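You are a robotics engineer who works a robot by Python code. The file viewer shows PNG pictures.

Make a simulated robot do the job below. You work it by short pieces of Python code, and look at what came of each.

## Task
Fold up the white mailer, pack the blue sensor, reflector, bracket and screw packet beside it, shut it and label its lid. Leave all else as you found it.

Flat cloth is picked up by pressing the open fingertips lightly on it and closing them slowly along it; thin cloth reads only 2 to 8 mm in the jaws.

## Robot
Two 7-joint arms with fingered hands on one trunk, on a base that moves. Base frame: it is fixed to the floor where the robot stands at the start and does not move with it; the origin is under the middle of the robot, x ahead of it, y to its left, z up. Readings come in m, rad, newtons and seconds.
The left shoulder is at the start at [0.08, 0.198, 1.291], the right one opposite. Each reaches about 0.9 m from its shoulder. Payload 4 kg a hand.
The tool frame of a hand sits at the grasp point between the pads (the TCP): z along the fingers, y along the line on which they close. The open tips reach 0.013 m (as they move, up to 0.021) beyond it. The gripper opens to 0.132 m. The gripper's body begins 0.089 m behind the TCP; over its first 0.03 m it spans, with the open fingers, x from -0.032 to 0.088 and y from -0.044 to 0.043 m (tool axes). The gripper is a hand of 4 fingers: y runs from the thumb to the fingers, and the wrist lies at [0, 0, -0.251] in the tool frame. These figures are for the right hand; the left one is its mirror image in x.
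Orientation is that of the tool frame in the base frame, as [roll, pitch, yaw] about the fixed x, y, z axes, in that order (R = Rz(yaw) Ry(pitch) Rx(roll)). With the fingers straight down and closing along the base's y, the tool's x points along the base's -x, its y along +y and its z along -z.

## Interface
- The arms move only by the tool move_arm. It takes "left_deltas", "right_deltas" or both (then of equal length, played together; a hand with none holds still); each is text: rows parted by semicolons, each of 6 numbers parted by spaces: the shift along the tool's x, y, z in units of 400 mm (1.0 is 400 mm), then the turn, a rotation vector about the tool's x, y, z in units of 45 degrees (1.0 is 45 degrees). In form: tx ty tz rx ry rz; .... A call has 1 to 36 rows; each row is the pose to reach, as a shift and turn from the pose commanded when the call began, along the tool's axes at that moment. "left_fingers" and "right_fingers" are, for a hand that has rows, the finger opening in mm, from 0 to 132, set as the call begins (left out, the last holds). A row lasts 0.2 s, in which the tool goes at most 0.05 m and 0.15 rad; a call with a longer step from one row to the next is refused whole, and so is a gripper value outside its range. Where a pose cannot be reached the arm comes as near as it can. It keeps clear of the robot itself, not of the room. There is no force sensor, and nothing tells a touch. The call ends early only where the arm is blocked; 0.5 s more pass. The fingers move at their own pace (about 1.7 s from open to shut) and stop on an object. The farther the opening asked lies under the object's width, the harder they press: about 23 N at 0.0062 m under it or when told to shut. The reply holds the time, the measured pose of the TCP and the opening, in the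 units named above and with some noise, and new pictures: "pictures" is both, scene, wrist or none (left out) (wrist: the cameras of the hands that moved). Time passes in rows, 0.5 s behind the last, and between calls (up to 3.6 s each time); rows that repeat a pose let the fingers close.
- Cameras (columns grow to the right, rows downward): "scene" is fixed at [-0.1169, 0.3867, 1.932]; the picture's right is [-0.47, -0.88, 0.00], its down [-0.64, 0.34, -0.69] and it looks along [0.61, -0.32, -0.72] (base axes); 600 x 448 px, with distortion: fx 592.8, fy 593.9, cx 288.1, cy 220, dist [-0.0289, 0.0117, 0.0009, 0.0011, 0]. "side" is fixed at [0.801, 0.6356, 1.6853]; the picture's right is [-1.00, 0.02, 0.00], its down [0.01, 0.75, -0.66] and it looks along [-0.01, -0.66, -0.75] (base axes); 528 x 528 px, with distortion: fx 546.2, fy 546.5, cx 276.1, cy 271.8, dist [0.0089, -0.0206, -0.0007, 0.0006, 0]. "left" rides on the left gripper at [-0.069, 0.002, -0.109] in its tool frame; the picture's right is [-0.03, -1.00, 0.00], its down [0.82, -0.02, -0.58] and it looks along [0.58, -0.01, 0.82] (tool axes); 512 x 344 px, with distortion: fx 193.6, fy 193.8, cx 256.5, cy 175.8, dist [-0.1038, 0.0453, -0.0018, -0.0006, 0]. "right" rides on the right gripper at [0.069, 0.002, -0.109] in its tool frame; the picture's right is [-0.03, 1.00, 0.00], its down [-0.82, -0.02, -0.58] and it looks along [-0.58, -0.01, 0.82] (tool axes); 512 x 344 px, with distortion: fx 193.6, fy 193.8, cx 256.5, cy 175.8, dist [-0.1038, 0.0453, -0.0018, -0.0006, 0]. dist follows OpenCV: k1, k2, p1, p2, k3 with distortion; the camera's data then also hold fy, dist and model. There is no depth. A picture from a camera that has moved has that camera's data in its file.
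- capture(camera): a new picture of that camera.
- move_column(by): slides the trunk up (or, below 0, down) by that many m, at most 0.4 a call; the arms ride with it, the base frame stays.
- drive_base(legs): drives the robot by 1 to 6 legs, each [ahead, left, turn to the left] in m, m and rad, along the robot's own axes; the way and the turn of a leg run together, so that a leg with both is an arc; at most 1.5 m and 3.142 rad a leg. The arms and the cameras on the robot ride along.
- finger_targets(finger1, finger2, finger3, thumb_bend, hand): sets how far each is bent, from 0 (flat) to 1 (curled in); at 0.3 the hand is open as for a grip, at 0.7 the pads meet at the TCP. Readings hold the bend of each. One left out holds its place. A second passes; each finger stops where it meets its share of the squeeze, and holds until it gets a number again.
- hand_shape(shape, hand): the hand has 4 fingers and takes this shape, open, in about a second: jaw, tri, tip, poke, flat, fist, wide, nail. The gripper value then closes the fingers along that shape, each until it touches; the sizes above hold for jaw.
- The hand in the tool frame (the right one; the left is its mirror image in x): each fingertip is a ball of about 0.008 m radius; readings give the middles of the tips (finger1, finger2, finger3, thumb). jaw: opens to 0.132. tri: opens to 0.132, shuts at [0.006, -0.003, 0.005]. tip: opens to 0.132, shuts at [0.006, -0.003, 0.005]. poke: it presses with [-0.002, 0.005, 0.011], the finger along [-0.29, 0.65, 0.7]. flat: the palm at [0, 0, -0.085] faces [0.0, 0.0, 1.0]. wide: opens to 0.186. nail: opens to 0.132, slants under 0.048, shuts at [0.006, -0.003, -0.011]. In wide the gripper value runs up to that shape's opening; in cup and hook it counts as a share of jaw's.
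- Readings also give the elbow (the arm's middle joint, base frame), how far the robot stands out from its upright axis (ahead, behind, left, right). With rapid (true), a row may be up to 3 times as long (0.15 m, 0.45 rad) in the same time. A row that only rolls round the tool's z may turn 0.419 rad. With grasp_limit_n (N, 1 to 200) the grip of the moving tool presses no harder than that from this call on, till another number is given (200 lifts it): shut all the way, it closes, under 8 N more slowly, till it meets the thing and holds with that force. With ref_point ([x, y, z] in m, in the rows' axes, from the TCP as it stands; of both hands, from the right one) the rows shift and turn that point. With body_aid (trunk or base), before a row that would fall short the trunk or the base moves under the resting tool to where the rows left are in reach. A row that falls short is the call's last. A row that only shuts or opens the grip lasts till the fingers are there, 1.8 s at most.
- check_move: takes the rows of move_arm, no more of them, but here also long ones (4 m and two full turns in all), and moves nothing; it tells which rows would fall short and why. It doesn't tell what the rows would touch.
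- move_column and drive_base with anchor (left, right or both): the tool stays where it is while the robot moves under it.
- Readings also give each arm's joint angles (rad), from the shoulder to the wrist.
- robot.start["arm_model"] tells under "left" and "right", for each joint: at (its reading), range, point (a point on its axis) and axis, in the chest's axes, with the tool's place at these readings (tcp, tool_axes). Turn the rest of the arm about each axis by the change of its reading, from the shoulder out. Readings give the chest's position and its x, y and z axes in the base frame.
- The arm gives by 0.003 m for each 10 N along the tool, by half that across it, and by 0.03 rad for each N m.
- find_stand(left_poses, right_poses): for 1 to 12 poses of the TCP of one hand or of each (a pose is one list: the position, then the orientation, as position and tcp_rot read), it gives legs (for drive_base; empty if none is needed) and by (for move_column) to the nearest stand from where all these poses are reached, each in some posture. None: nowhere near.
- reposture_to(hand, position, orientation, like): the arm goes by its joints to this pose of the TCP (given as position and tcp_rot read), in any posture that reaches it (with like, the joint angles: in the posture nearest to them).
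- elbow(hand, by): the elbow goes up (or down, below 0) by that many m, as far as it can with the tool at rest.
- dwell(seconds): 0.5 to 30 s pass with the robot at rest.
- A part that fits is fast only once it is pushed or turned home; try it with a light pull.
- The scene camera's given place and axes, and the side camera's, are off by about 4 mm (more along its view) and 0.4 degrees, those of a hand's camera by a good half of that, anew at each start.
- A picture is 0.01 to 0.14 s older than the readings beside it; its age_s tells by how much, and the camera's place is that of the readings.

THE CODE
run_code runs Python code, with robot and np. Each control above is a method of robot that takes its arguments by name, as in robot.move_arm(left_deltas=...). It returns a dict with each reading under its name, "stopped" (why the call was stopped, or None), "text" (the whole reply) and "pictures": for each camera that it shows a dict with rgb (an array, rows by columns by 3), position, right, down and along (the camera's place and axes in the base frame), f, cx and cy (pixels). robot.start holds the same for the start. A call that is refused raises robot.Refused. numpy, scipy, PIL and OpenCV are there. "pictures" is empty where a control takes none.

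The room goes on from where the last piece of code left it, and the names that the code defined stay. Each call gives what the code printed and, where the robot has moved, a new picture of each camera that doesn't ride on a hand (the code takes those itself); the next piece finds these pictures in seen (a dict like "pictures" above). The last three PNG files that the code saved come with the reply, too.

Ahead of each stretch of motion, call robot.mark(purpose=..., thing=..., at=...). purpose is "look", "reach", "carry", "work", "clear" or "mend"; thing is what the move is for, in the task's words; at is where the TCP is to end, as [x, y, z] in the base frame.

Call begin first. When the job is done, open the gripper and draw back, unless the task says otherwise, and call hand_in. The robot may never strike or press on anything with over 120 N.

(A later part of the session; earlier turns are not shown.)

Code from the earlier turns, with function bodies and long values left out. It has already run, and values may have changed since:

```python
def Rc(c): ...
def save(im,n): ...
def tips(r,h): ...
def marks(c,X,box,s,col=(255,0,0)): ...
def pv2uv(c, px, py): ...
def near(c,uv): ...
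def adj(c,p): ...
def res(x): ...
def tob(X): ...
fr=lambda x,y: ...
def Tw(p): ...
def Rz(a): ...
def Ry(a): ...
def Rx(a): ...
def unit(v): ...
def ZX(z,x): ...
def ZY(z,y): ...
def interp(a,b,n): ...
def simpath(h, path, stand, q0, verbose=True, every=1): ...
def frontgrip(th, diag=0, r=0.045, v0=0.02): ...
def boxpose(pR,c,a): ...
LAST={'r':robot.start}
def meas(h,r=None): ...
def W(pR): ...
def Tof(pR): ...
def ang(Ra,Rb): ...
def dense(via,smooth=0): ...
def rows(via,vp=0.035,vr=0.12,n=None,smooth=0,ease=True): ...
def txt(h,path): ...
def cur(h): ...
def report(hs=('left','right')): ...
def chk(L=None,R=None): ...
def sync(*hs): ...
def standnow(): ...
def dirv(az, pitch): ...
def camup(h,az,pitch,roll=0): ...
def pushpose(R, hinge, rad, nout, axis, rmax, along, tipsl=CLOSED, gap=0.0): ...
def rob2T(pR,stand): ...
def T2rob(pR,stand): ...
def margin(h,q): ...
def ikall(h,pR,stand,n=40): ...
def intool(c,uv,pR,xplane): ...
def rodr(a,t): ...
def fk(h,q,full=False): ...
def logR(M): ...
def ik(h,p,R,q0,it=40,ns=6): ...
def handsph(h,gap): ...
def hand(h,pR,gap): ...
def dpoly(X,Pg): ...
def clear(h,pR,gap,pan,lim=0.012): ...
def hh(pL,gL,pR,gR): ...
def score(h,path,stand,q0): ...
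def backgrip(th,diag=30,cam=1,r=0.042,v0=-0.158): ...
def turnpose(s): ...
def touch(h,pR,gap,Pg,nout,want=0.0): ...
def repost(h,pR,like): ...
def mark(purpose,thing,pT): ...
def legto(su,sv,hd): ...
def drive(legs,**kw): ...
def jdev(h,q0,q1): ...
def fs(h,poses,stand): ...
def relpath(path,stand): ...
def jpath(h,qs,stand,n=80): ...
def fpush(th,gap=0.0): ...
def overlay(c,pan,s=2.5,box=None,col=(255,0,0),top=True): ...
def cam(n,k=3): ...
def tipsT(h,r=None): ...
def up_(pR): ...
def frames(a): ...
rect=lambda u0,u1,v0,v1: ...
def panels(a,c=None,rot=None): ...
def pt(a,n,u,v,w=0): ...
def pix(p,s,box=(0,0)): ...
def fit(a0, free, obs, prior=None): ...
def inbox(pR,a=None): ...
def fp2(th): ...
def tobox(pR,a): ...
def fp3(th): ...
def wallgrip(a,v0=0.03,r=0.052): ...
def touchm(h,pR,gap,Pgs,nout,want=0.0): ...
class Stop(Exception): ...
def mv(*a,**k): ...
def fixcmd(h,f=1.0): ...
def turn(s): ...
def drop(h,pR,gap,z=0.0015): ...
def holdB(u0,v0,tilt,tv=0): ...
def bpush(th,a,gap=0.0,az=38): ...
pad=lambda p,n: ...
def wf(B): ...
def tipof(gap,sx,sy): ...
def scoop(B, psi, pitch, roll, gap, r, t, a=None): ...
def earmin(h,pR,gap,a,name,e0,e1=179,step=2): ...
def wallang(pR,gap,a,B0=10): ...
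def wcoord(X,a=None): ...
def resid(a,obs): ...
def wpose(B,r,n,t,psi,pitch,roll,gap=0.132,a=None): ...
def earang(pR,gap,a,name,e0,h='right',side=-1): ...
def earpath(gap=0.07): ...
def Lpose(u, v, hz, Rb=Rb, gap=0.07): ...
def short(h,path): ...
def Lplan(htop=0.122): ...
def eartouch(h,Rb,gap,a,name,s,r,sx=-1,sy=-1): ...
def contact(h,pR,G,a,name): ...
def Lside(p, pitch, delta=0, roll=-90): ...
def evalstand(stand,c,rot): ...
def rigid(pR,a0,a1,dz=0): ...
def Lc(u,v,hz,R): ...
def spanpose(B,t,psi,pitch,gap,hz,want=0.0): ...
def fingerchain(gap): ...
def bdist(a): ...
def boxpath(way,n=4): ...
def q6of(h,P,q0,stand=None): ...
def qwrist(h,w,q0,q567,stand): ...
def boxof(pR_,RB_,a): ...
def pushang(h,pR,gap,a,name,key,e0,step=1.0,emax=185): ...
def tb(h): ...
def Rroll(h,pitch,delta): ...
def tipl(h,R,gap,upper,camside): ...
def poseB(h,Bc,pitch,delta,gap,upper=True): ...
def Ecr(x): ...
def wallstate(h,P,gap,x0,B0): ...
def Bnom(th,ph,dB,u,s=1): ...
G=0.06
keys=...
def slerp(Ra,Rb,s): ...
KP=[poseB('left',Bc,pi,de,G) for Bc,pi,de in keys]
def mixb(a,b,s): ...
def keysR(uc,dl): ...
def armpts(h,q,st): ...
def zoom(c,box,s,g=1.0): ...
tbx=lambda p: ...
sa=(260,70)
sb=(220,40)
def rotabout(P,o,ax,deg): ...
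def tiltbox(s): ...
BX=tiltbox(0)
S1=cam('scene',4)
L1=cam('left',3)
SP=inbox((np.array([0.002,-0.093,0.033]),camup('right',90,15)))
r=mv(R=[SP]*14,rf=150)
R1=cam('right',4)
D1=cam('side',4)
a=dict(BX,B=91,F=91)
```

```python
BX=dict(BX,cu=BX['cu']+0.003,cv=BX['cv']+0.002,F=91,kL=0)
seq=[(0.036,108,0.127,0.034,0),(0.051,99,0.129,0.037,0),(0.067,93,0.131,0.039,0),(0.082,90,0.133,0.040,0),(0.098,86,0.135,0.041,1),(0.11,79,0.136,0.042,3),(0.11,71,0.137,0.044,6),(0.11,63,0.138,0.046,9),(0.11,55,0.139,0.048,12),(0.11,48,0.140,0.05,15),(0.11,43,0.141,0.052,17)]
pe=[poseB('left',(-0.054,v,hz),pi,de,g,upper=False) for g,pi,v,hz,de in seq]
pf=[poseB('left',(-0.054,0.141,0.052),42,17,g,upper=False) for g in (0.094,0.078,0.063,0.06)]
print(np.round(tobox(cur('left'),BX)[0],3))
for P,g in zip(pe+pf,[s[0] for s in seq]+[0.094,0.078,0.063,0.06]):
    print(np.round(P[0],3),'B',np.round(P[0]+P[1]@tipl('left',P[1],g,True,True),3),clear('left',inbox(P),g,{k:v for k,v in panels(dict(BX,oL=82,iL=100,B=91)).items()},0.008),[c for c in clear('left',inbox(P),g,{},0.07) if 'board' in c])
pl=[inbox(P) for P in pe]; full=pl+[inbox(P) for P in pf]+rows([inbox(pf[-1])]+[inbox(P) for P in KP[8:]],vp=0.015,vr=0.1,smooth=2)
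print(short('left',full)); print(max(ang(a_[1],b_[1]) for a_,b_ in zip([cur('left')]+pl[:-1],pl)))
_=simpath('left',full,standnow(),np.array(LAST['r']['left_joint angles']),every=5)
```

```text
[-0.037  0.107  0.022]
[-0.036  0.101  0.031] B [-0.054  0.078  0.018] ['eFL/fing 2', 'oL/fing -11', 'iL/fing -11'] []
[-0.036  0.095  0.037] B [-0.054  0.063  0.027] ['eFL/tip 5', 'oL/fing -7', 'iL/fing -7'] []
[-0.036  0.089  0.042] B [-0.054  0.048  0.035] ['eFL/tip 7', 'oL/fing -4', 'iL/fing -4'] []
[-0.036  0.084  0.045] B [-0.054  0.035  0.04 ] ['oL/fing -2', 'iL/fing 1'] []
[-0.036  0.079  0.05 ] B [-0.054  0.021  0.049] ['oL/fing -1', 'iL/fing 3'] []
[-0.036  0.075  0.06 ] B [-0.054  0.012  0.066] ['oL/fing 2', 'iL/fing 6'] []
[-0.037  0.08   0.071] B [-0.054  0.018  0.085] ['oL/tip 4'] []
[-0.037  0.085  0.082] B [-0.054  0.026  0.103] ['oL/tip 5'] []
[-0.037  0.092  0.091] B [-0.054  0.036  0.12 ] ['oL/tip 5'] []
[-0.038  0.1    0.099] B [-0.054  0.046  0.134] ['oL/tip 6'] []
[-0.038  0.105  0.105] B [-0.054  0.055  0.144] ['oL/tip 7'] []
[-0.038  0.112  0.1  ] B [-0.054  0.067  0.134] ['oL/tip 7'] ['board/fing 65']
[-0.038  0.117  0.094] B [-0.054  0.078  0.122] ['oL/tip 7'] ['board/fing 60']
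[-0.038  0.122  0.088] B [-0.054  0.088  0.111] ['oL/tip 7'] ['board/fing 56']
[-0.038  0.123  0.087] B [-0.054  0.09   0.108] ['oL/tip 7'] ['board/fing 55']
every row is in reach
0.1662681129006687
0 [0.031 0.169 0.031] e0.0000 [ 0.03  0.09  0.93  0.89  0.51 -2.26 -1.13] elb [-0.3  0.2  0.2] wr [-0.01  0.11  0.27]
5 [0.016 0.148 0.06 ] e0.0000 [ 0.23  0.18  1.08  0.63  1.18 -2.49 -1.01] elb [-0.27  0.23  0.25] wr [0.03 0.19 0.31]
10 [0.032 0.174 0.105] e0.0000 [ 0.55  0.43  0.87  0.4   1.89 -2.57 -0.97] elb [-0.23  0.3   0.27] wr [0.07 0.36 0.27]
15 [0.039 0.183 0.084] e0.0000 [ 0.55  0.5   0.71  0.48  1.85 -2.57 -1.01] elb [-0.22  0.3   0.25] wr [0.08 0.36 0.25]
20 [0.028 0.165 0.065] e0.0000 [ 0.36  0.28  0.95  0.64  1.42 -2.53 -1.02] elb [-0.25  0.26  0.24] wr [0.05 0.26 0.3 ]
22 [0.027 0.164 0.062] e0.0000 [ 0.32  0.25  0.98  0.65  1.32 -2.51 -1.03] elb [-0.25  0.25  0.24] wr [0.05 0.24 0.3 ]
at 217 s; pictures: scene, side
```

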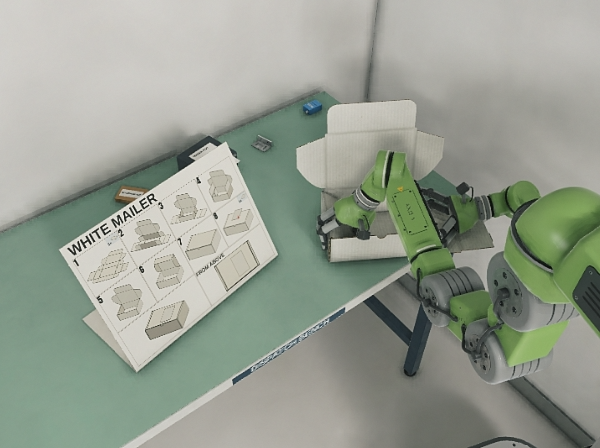

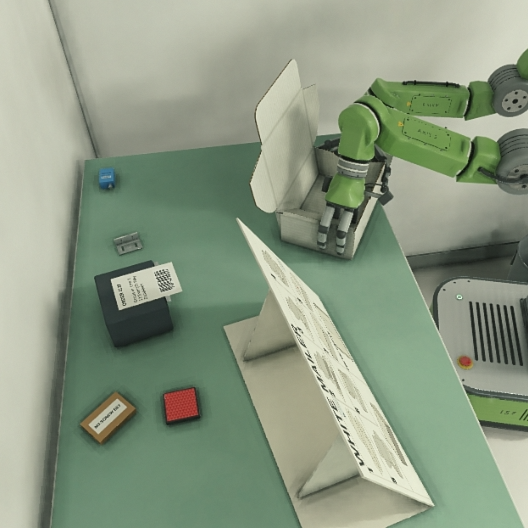

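```python
pl=rows([cur('left')]+[inbox(P) for P in pe[:-1]],vp=0.03,vr=0.14,ease=False); print(len(pl),max(ang(a_[1],b_[1]) for a_,b_ in zip([cur('left')]+pl[:-1],pl)))
mark('mend','left side wall of the white mailer',pl[-1][0])
r=mv(L=pl,lf=110); print(r['left_bend'],r['right_bend']); print(tb('left')); print(tb('right')); report(['right'])
S1=cam('scene',4); D1=cam('side',4); R1=cam('right',4); L1=cam('left',3); a=dict(BX,B=91,oL=78,iL=100)
save(overlay(S1,panels(a),3.5,(260,70,520,280)),'a.png'); save(overlay(D1,panels(a),3.5,(220,40,460,280)),'b.png'); save(np.vstack([overlay(R1,panels(a),1.8),overlay(L1,panels(a),1.8)]),'c.png')
```

```text
9 0.13996331790392
TEXT ["left joints allow a turn about the tool's z of: [2.269, -4.189]"]
rows 9 clock 218.9
left T [0.03   0.1697 0.0987] err mm [ 1.3  0.9 -0.5] deg [-0.1  0.3  0.3] open 0.1099 q [0.511, 0.384, 1.059, 0.218, 1.698, -2.447, -1.124]
[0.37, 0.37, 0.37, 0.37] [0.16, 0.2, 0.23, 0.04]
[[-0.0526  0.0477  0.1337]
 [-0.0189  0.0545  0.1402]
 [-0.0188  0.1467  0.0554]
 [-0.0548  0.1419  0.0495]]
[[ 0.0899 -0.0947  0.0519]
 [ 0.0854 -0.1037  0.017 ]
 [-0.081  -0.1021  0.0164]
 [-0.0806 -0.0939  0.0511]]
right T [-0.0521 -0.0138  0.0331] err mm [-0.1 -0.1  0.1] deg [-0.2 -0.1  0.1] open 0.162 q [-0.119, 0.098, 0.309, 1.206, 1.689, -1.442, 0.555]
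at 219 s; pictures: scene, side, a.png, b.png, c.png
```

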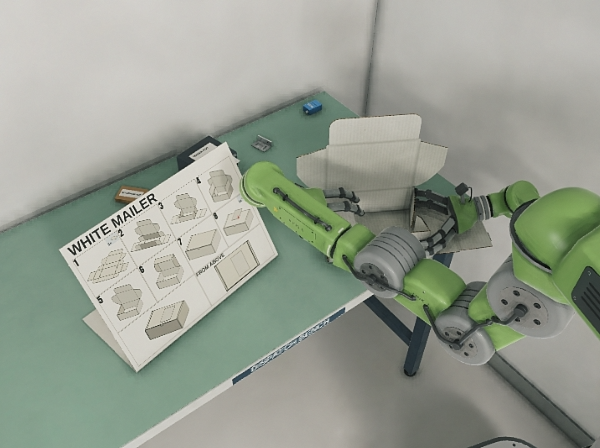

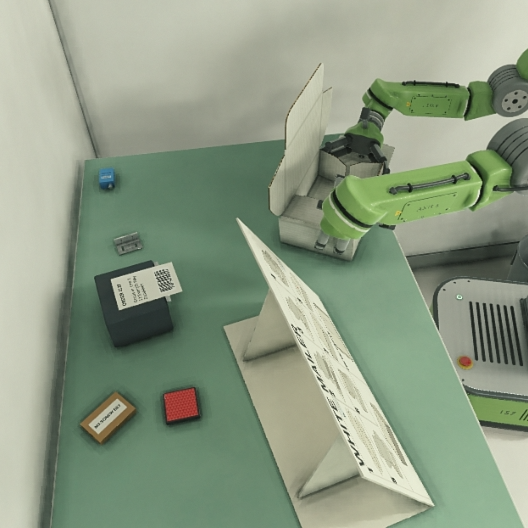

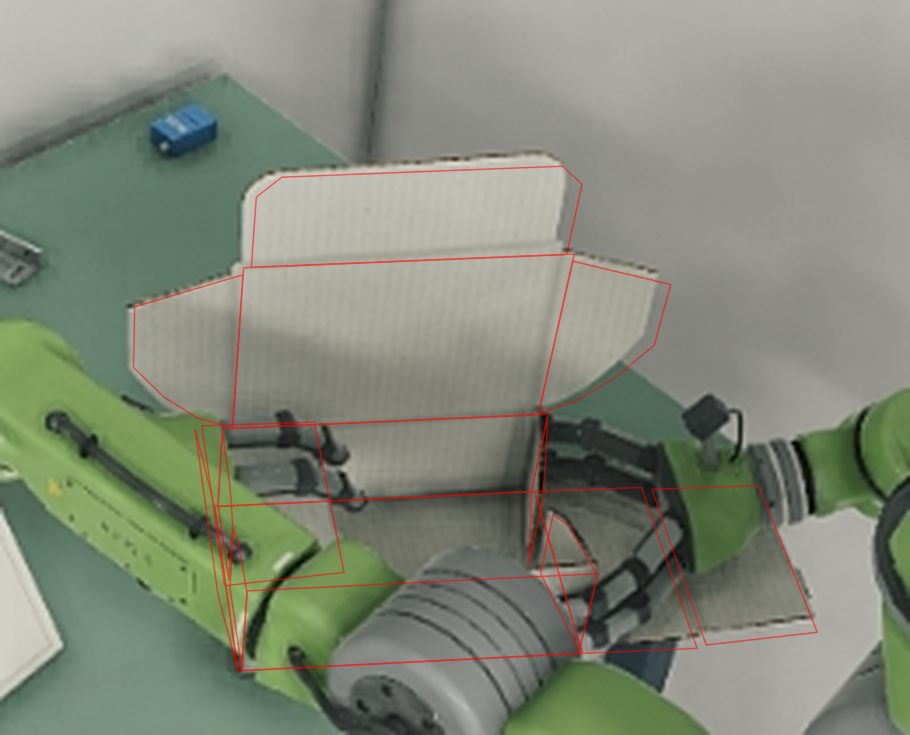

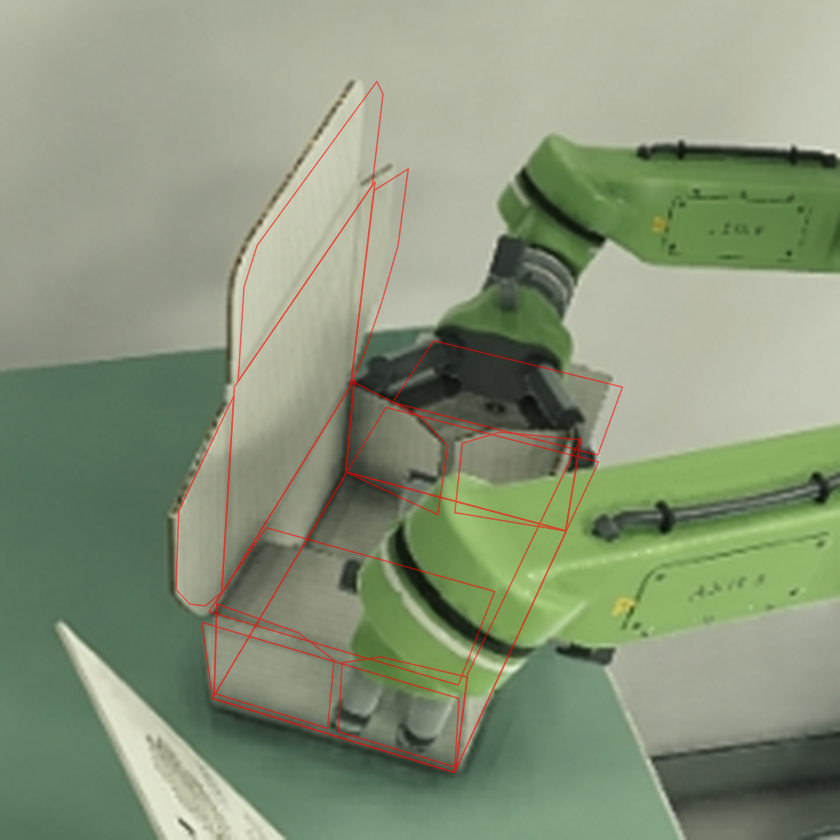

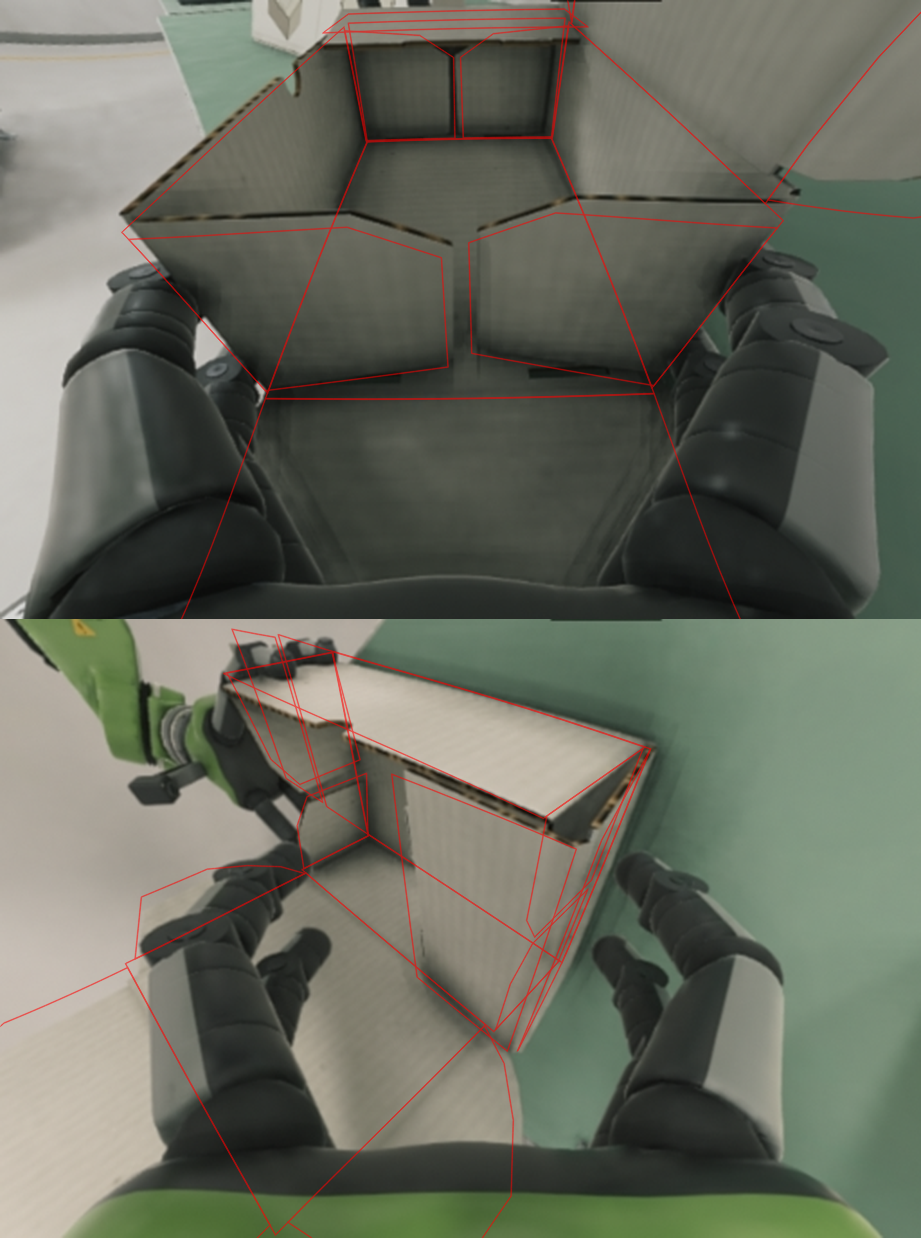

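```python
obs=[(L1,pix((655,745-619),1.8),'base',(-0.079,0.119)),(L1,pix((548,822-619),1.8),'F',(-0.156,0.115)),(L1,pix((594,828-619),1.8),'oL',(-0.0775,0.198)),(L1,pix((406,769-619),1.8),'iL',(-0.071,0.282)),(L1,pix((416,970-619),1.8),'iL',(0.071,0.282)),(L1,pix((586,842-619),1.8),'iL',(-0.073,0.204)),(L1,pix((450,688-619),1.8),'base',(-0.079,0.1),(-0.079,-0.1)),
(R1,pix((568,372),1.8),'base',(0.0405,-0.112)),(R1,pix((121,213),1.8),'F',(-0.156,-0.115)),(R1,pix((799,191),1.8),'B',(0.156,-0.115)),(R1,pix((262,392),1.8),'base',(-0.0785,-0.1175)),(R1,pix((322,44),1.8),'iL',(-0.071,0.282)),(R1,pix((585,39),1.8),'iL',(0.071,0.282)),
(D1,pix((212,700),3.5,sb),'base',(0.0775,0.119)),(S1,pix((811,617),3.5,sa),'iR',(-0.071,-0.282)),(D1,pix((613,378),3.5,sb),'iR',(-0.071,-0.282)),(S1,pix((400,159),3.5,sa),'tuck',(0.377,0.08),(0.377,-0.08)),(D1,pix((300,160),3.5,sb),'tuck',(0.377,0.08),(0.377,-0.08))]
a=fit(dict(BX,B=91,oL=78,iL=108,kL=20,lid=-1),['cu','cv','rot','oL','iL','kL','B','F'],obs); print([(x[0],float(x[2])) for x in resid(a,obs)])
BX=a
PE=(np.array([-0.038,0.1155,0.036]),Rroll('left',76,6))
for pi in (55,65,72):
  for uu in (0.03,0.038):
    Rp=Rroll('right',pi,0); P=(np.array([uu,0.114,0.097]),Rp)
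    print(pi,uu,hh(PE,0.006,P,0.004),clear('right',P,0.004,panels(dict(BX,cu=0,cv=0,rot=0,B=85,oL=90,iL=180,kL=0)),0.02)[:5],[np.round(q,2).tolist() for q in ikall('right',inbox(P),standnow(),15) if q[5]<0])
ST=standnow(); qa,_=simpath('left',[inbox(PE)]*2,ST,np.array([0.32,0.25,0.98,0.65,1.32,-2.51,-1.03]),verbose=False); print(np.round(armpts('left',qa,ST),2))
qb,_=simpath('right',[inbox((np.array([0.034,0.114,0.097]),Rroll('right',62,0)))]*3,ST,np.array([-0.6,0.5,0.6,0.7,1.0,-2.0,0.0]),verbose=False); print(np.round(qb,2),_); print(np.round(armpts('right',qb,ST),2))
```

```text
{'cu': (0.0054, 0.0005), 'cv': (0.0674, 0.0006), 'rot': (-34.0763, 0.2009), 'oL': (80.8077, 0.9724), 'iL': (94.0415, 1.716), 'kL': (-95.2722, 14.2862), 'B': (90.866, 0.3767), 'F': (90.6095, 0.9264)} rms 1.15 max 3.26
[('base', 1.7), ('F', 1.6), ('oL', 2.3), ('iL', 3.3), ('iL', 4.4), ('iL', 2.6), ('base', 1.8), ('base', 1.8), ('F', 3.7), ('B', 4.3), ('base', 3.6), ('iL', 1.6), ('iL', 0.4), ('base', 3.1), ('iR', 5.9), ('iR', 5.6), ('tuck', 1.5), ('tuck', 1.6)]
55 0.03 palm-fing 17 ['eBL/tip 3', 'oL/tip 2', 'iL/tip -1'] [[-0.58, 1.2, 0.02, 0.34, 0.82, -1.33, -0.49]]
55 0.038 palm-fing 25 ['lid/fing 19', 'tuck/wrist 16', 'eBL/tip 3', 'dL/tip 20', 'oL/tip 2'] []
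65 0.03 palm-fing 18 ['eBL/tip 4', 'oL/tip 4', 'iL/tip 0'] []
65 0.038 palm-fing 26 ['lid/fing 20', 'tuck/wrist 18', 'eBL/tip 5', 'oL/tip 4', 'iL/tip 0'] []
72 0.03 palm-fing 17 ['eBL/tip 6', 'oL/tip 6', 'iL/tip 1'] []
72 0.038 palm-cam 20 ['tuck/wrist 19', 'eBL/tip 6', 'oL/tip 6', 'iL/tip 1'] []
[[-0.47  0.26  0.53]
 [-0.47  0.26  0.43]
 [-0.42  0.26  0.27]
 [-0.25  0.25  0.23]
 [-0.15  0.25  0.22]
 [ 0.05  0.25  0.28]
 [ 0.05  0.23  0.21]]
[-0.6   1.2  -0.09  0.57  0.77 -1.55 -0.3 ] 0.015300091133502376
[[-0.6  -0.11  0.53]
 [-0.6  -0.11  0.43]
 [-0.45 -0.08  0.37]
 [-0.29 -0.04  0.33]
 [-0.19 -0.01  0.3 ]
 [ 0.01  0.04  0.32]
 [ 0.03  0.07  0.26]]
at 219 s; pictures: none, as the robot has not moved
```

```python
BX.update(kL=15,iL=105); BN=dict(BX,cu=-0.035,cv=0.046); RBc=tobox(cur('right'),BX)
ss=[0.08,0.28,0.52,0.75,0.92,1.0]
gs=[0.10,0.085,0.07,0.06,0.06,0.06]; pis=[46,44,43,42,42,43]
pb=[poseB('left',(-0.054,0.140,0.051),pi,16,g,upper=False) for g,pi in zip(gs,pis)]
K2=[poseB('left',Bc,pi,de,G) for Bc,pi,de in keys[8:]]; K2[-1]=poseB('left',(-0.054,0.058,0.070),70,7,G)
p2=rows([pb[-1]]+K2,vp=0.015,vr=0.1,smooth=2)
pl=[inbox(P,mixb(BX,BN,s)) for P,s in zip(pb,ss)]+[inbox(P,BN) for P in p2]; pr=[inbox(RBc,mixb(BX,BN,s)) for s in ss]; pr+=[pr[-1]]*(len(pl)-len(pr))
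t=robot.check_move(left_deltas=txt('left',[W(x) for x in pl]),right_deltas=txt('right',[W(x) for x in pr]))['text']; print(t[:60])
mark('mend','left side wall of the white mailer',pl[-1][0])
r=mv(L=pl,R=pr,lf=60); BX=BN; print(r['left_bend'],r['right_bend']); print(tb('left'))
R1=cam('right',4); L1=cam('left',6); a=dict(BX,oL=89,iL=113)
save(np.vstack([overlay(R1,panels(a),1.8),overlay(L1,panels(a),1.8)]),'c.png'); save(zoom(L1,(230,70,340,160),8,1.2),'a.png')
```

```text
every row is in reach
left fingertips at the last pose, as n
TEXT ["left joints allow a turn about the tool's z of: [2.269, -4.189]", "right joints allow a turn about the tool's z of: [2.443, -3.491]"]
rows 13 clock 222.1
left T [-0.0083  0.1466  0.0646] err mm [3.3 0.4 0.9] deg [-0.1  0.1 -0. ] open 0.0593 q [0.311, 0.024, 1.257, 0.574, 1.34, -2.461, -1.026]
right T [-0.0915 -0.0366  0.0324] err mm [ 0.8 -1.5 -0.6] deg [-0.5 -0.3  0. ] open 0.1608 q [-0.042, -0.031, 0.36, 1.311, 1.731, -1.546, 0.593]
[0.52, 0.52, 0.52, 0.53] [0.16, 0.2, 0.24, 0.03]
[[-0.0515  0.0595  0.0701]
 [-0.0161  0.0614  0.0758]
 [-0.0165  0.1333  0.0478]
 [-0.0513  0.131   0.0431]]
at 222 s; pictures: scene, side, c.png, a.png
```

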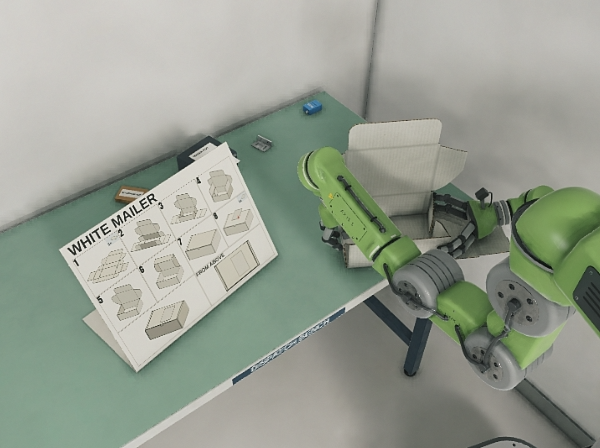

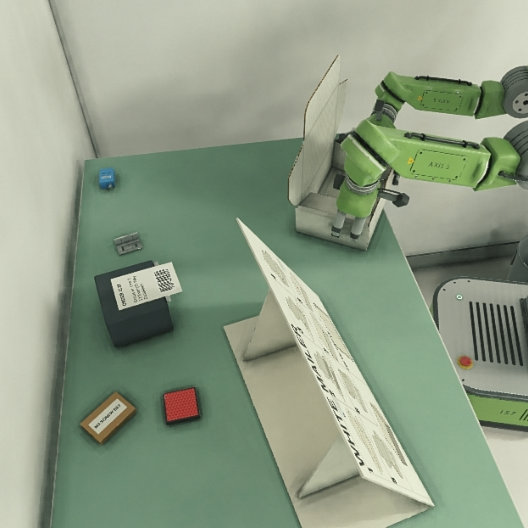

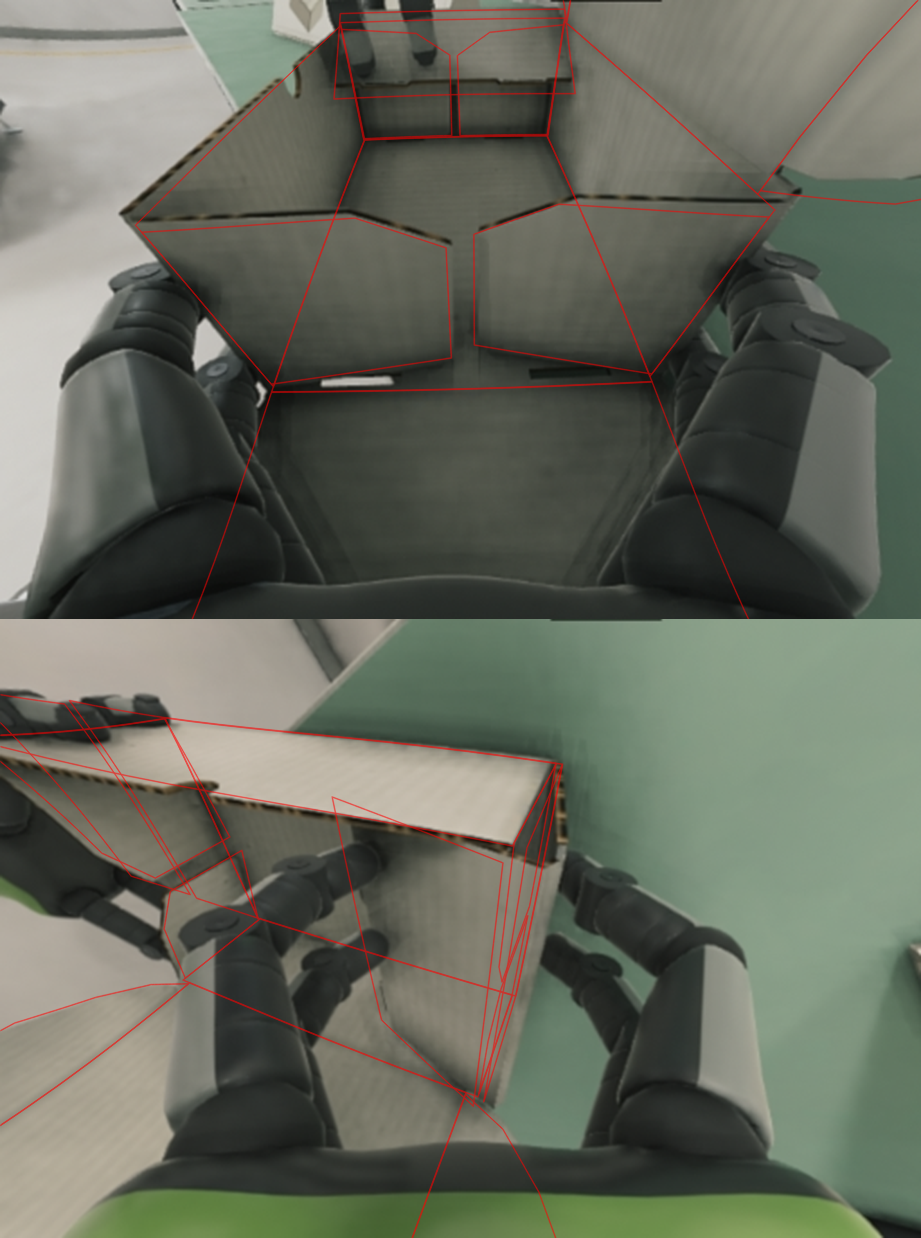

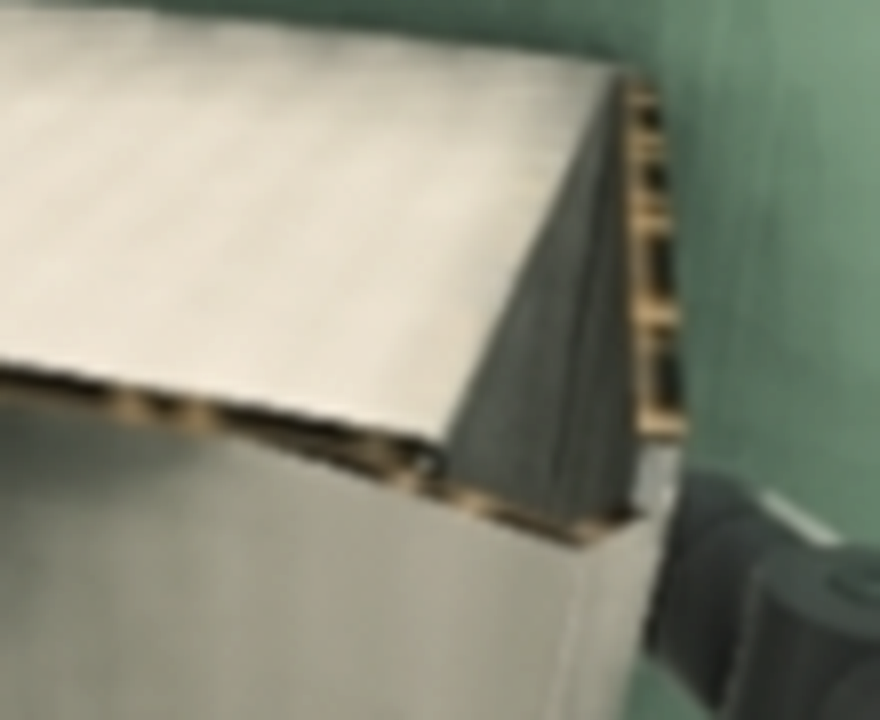

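```python
PE=inbox((np.array([-0.040,0.1135,0.038]),Rroll('left',77,5)))
c0=cur('left'); mid=(c0[0]+Rz(BX['rot'])@[-0.001,-0.001,-0.004],c0[1])
pl=[mid]+rows([mid,PE],n=6,ease=False)+[PE]*6
mark('work','left side wall of the white mailer',PE[0])
r=mv(L=pl,lf=0); print(r['left_bend'],r['right_bend']); print(tb('left'))
R1=cam('right',8); L1=cam('left',8)
save(np.vstack([overlay(R1,{},1.8),overlay(L1,{},1.8)]),'c.png'); save(np.hstack([zoom(L1,(215,80,290,190),7,1.3),zoom(R1,(235,0,325,110),7,1.6)]),'a.png')
```

```text
TEXT ["left joints allow a turn about the tool's z of: [2.269, -4.363]"]
rows 13 clock 224.9
left T [-0.0042  0.1576  0.0502] err mm [ 0.4 -4.8 12.2] deg [-2.3  0.1 -0.1] open 0.0539 q [0.295, 0.042, 1.183, 0.634, 1.22, -2.417, -1.089]
[0.49, 0.51, 0.58, 0.55] [0.16, 0.2, 0.24, 0.03]
[[-0.0539  0.0658  0.0552]
 [-0.0188  0.0698  0.0576]
 [-0.0186  0.1367  0.0414]
 [-0.0542  0.1373  0.0349]]
at 226 s; pictures: scene, side, c.png, a.png
```

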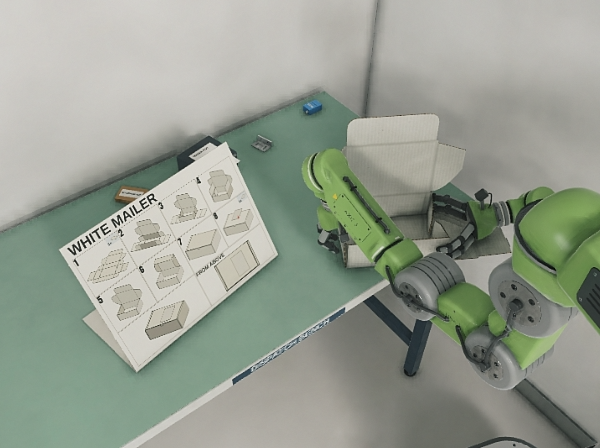

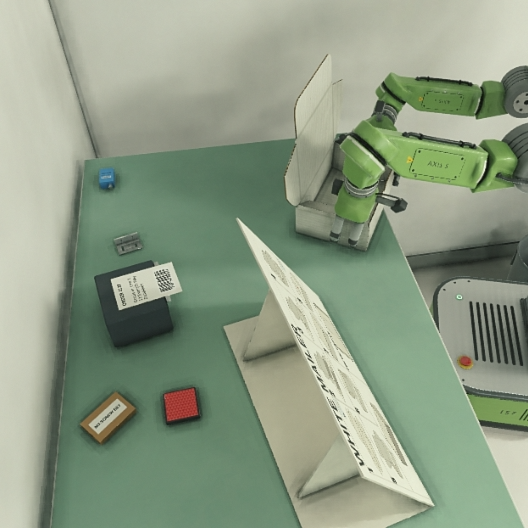

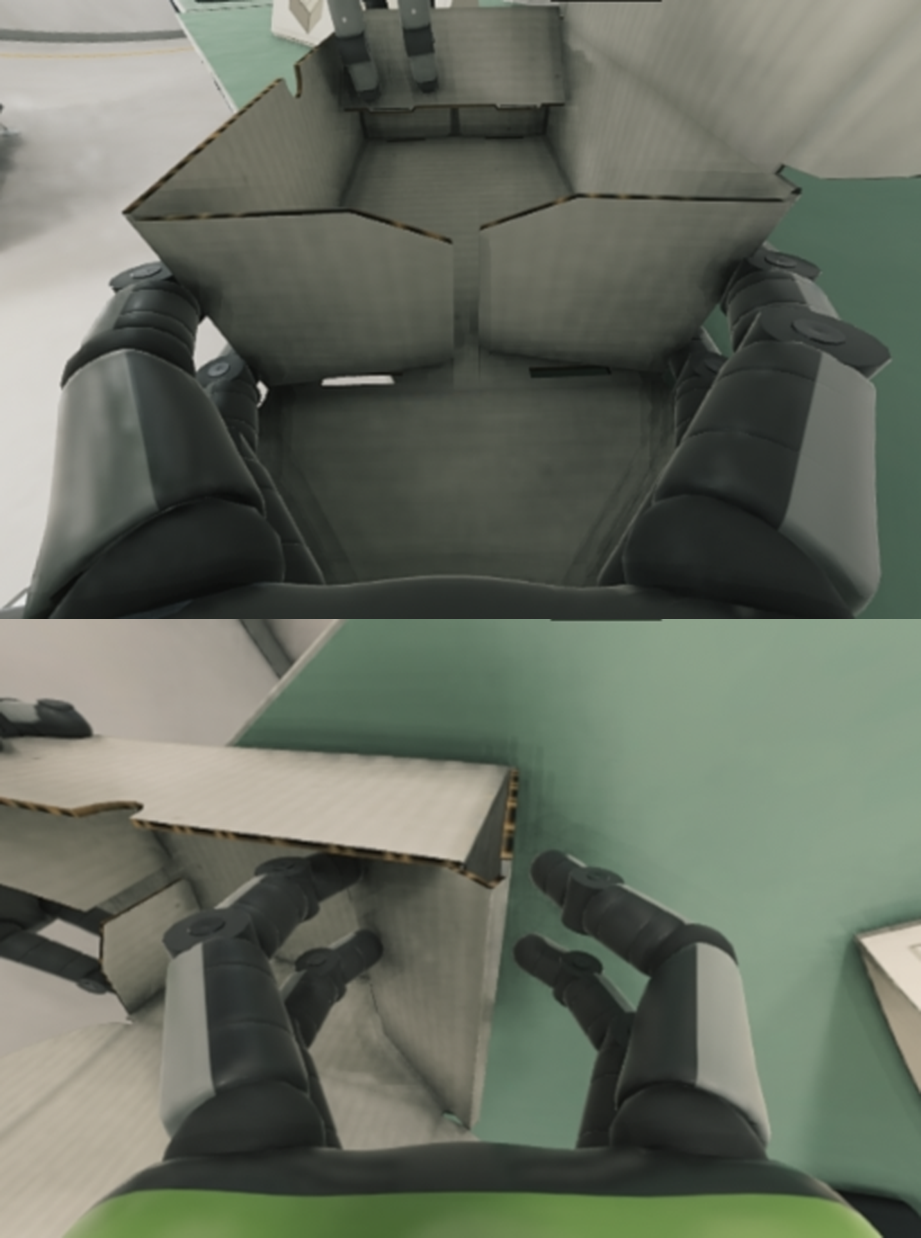

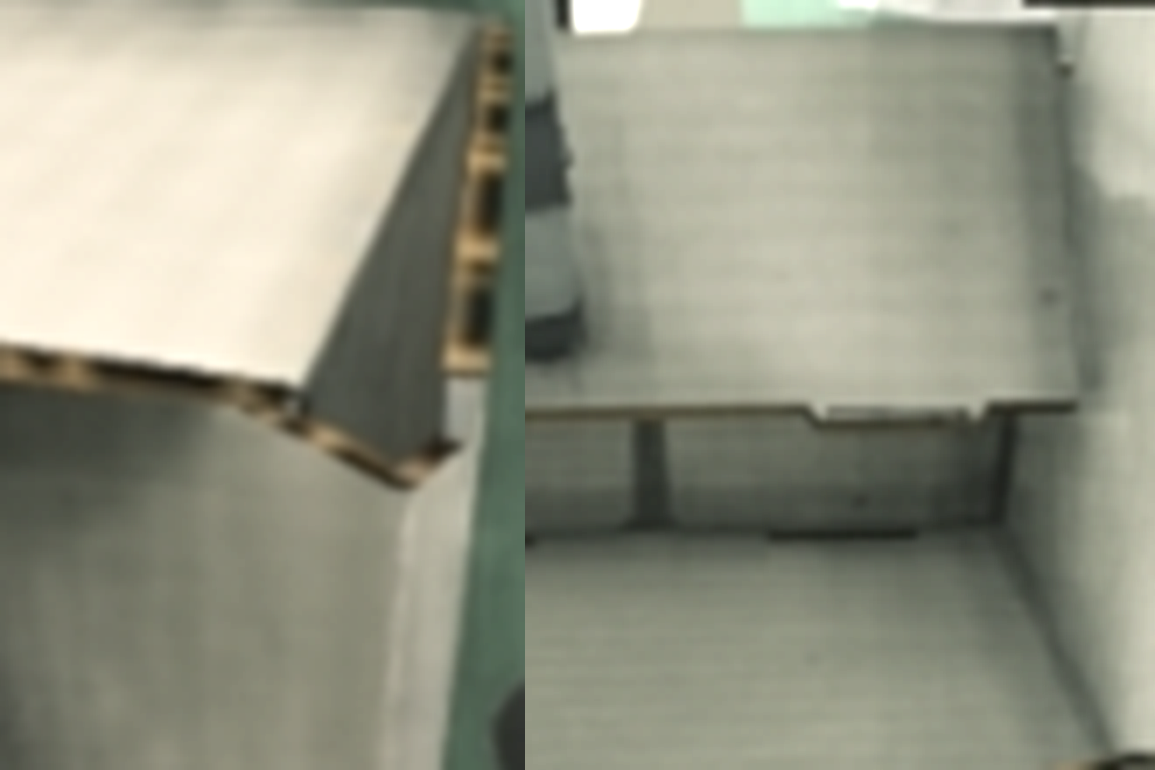

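```python
Q1=poseB('left',(-0.055,0.130,0.048),52,12,G,upper=False); Q2=poseB('left',(-0.055,0.1235,0.048),53,10,G,upper=False); Q3=poseB('left',(-0.055,0.1235,0.046),72,5,G,upper=False)
m=Tof(meas('left'))
pl=rows([cur('left'),(m[0]+[0,0,0.003],cur('left')[1]),inbox(Q1)],vp=0.014,vr=0.12,ease=False)+interp(inbox(Q1),inbox(Q2),2)+[inbox(Q2)]
mark('mend','left side wall of the white mailer',inbox(Q3)[0])
r=mv(L=pl,lf=60); print(r['left_bend']); print(tb('left')); La=cam('left',4); Ra=cam('right',3)
r=mv(L=rows([inbox(Q2),inbox(Q3)],n=5)); print(r['left_bend']); print(tb('left')); L1=cam('left',4); R1=cam('right',3)
save(np.hstack([zoom(c,(230,70,340,160),5.2,1.2) for c in (La,L1)]),'a.png'); save(np.hstack([zoom(c,(170,0,330,100),3.6,1.5) for c in (Ra,R1)]),'b.png')
```

```text
TEXT ["left joints allow a turn about the tool's z of: [2.269, -4.189]"]
rows 8 clock 228.1
left T [-0.0085  0.152   0.0778] err mm [3.2 3.5 0.5] deg [ 0.3 -0.1  0.1] open 0.0539 q [0.438, 0.154, 1.23, 0.337, 1.63, -2.494, -1.044]
[0.57, 0.57, 0.54, 0.52]
[[-0.054   0.0749  0.0898]
 [-0.0189  0.0784  0.0944]
 [-0.0186  0.1292  0.0552]
 [-0.0542  0.1276  0.0485]]
TEXT ["left joints allow a turn about the tool's z of: [2.269, -4.189]"]
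rows 5 clock 229.7
left T [-0.0127  0.1452  0.065 ] err mm [3.3 4.2 1. ] deg [ 0.3 -0.2  0.3] open 0.0564 q [0.279, 0.016, 1.293, 0.548, 1.293, -2.471, -1.011]
[0.56, 0.56, 0.52, 0.52]
[[-0.0547  0.0628  0.0682]
 [-0.018   0.0638  0.0707]
 [-0.0182  0.1297  0.0504]
 [-0.0546  0.1282  0.0468]]
at 230 s; pictures: scene, side, a.png, b.png
```

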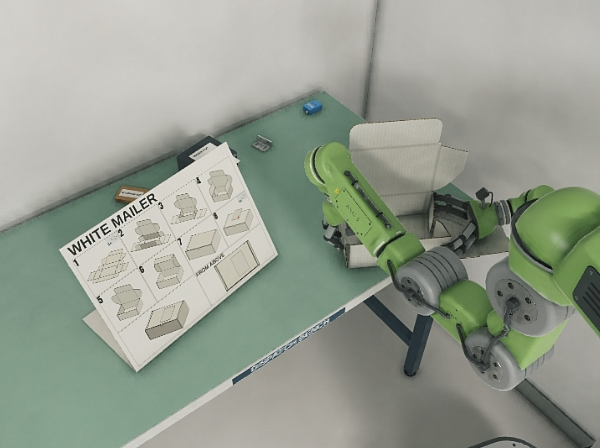

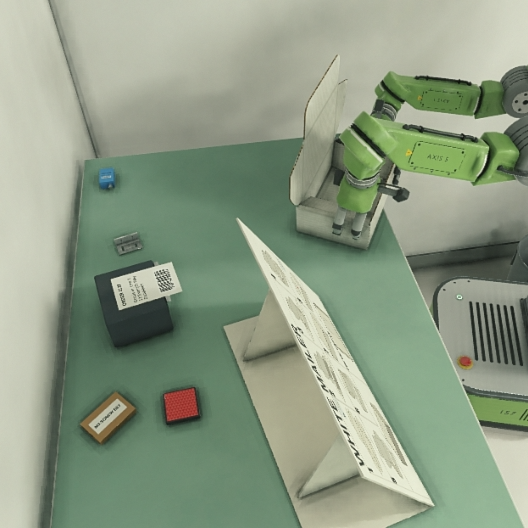

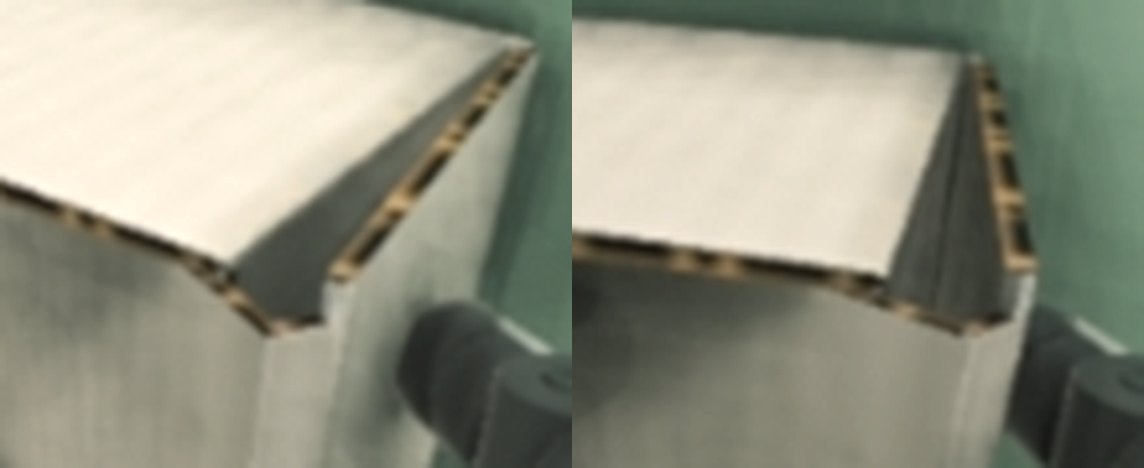

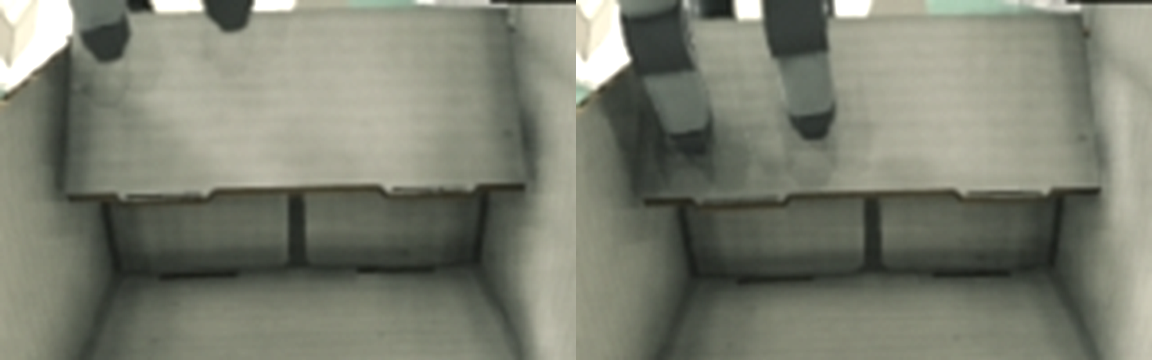

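```python
Q4=poseB('left',(-0.055,0.121,0.05),66,4,G,upper=False)
mark('mend','left side wall of the white mailer',inbox(Q4)[0])
r=mv(R=[cur('right')]*3,grasp_limit_n=10); print(r['right_bend']); print(tb('right'))
r=mv(L=interp(cur('left'),inbox(Q4),3)); print(r['left_bend']); print(tb('left')); report(['right']); La=L1; Ra=R1; L1=cam('left',4); R1=cam('right',3)
save(np.hstack([zoom(c,(230,70,340,160),5.2,1.2) for c in (La,L1)]),'a.png'); save(np.hstack([zoom(c,(170,0,330,100),3.6,1.5) for c in (Ra,R1)]),'b.png'); save(overlay(L1,panels(dict(BX,oL=90,iL=135)),2),'c.png')
```

```text
TEXT ["right joints allow a turn about the tool's z of: [2.443, -3.491]"]
rows 3 clock 230.8
right T [-0.092  -0.0383  0.0328] err mm [ 0.4 -3.2 -0.2] deg [-0.3 -0.2  0.1] open 0.1625 q [-0.037, -0.03, 0.36, 1.309, 1.735, -1.553, 0.597]
[0.15, 0.19, 0.21, 0.05]
[[ 0.0902 -0.1027  0.0522]
 [ 0.0872 -0.1109  0.0168]
 [-0.0842 -0.1064  0.0156]
 [-0.0841 -0.0991  0.0516]]
TEXT ["left joints allow a turn about the tool's z of: [2.269, -4.189]"]
rows 3 clock 232.0
left T [-0.0146  0.1445  0.0715] err mm [1.6 4.  0.3] deg [ 0.3 -0.3  0.2] open 0.0534 q [0.318, 0.093, 1.293, 0.421, 1.412, -2.517, -0.991]
[0.58, 0.58, 0.52, 0.52]
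[[-0.0554  0.0654  0.0784]
 [-0.02    0.066   0.0804]
 [-0.0203  0.1254  0.053 ]
 [-0.0562  0.1251  0.051 ]]
right T [-0.0926 -0.0399  0.0338] err mm [-0.2 -4.9  0.8] deg [-0.   0.1  0.1] open 0.1636 q [-0.033, -0.031, 0.36, 1.311, 1.737, -1.557, 0.602]
at 232 s; pictures: scene, side, a.png, b.png, c.png
```

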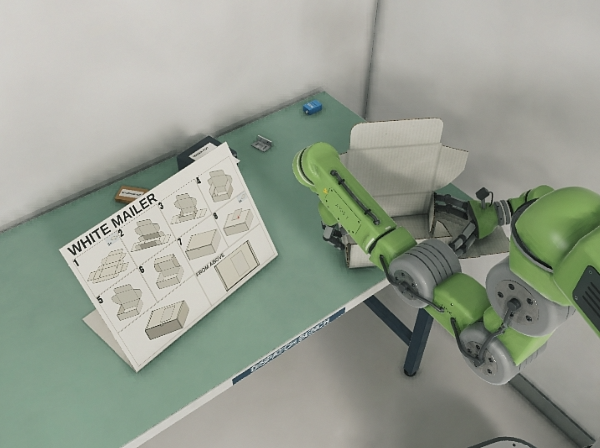

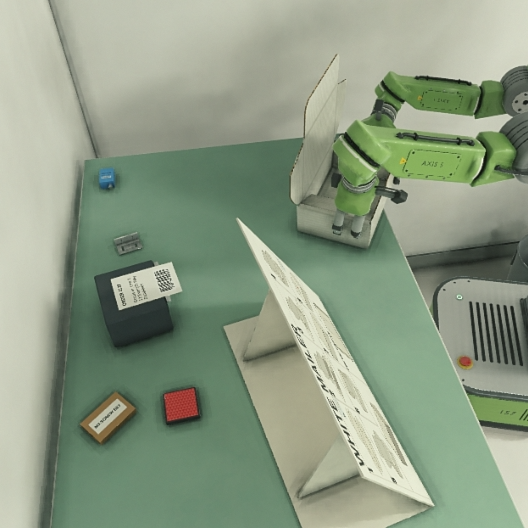

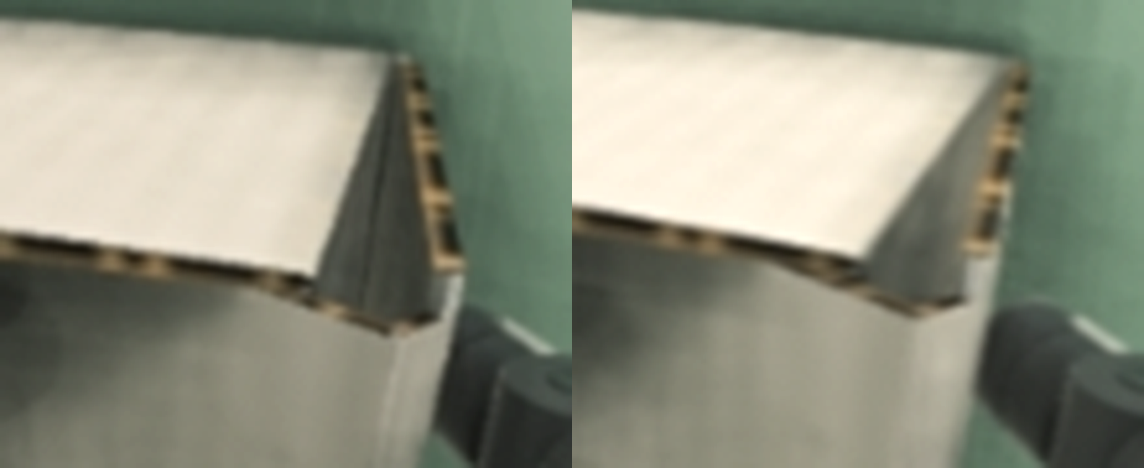

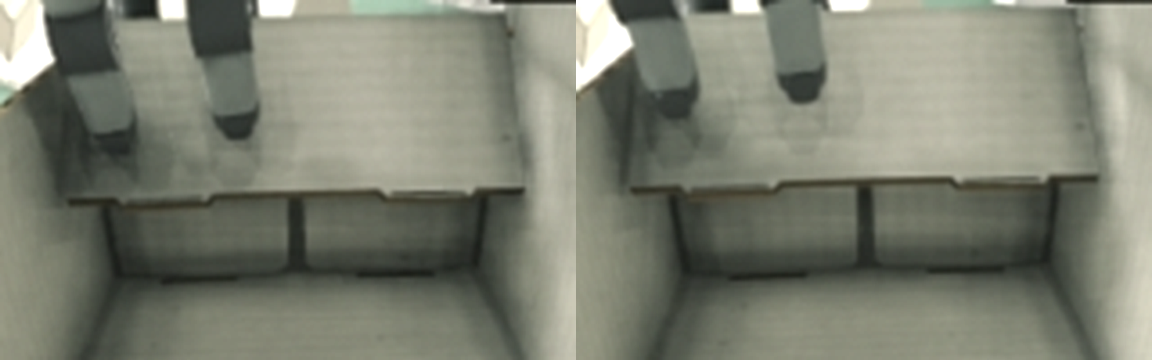

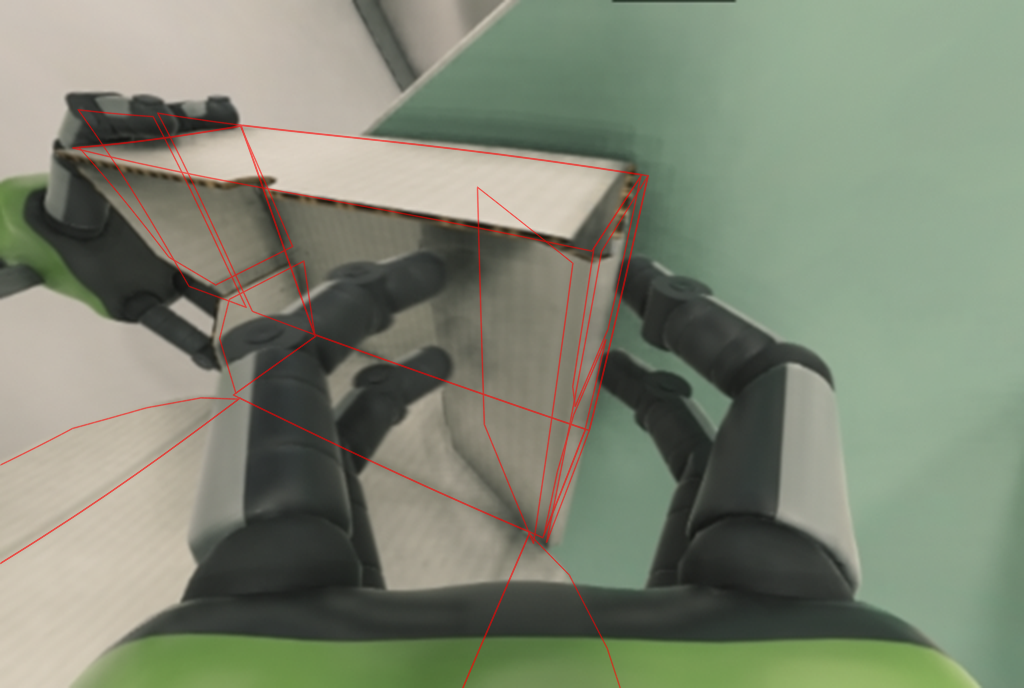

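```python
L1=cam('left',14); R1=cam('right',14); D1=cam('side',14); S1=cam('scene',14)
save(np.hstack([zoom(L1,(230,225,310,300),8,1.4),zoom(R1,(290,0,350,75),8,1.6)]),'a.png')
save(np.hstack([zoom(D1,(280,185,330,245),11,1.3),zoom(S1,(330,200,380,260),11,1.3)]),'b.png'); save(zoom(L1,(255,70,335,145),11,1.3),'c.png')
```

```text
at 233 s; pictures: a.png, b.png, c.png
```

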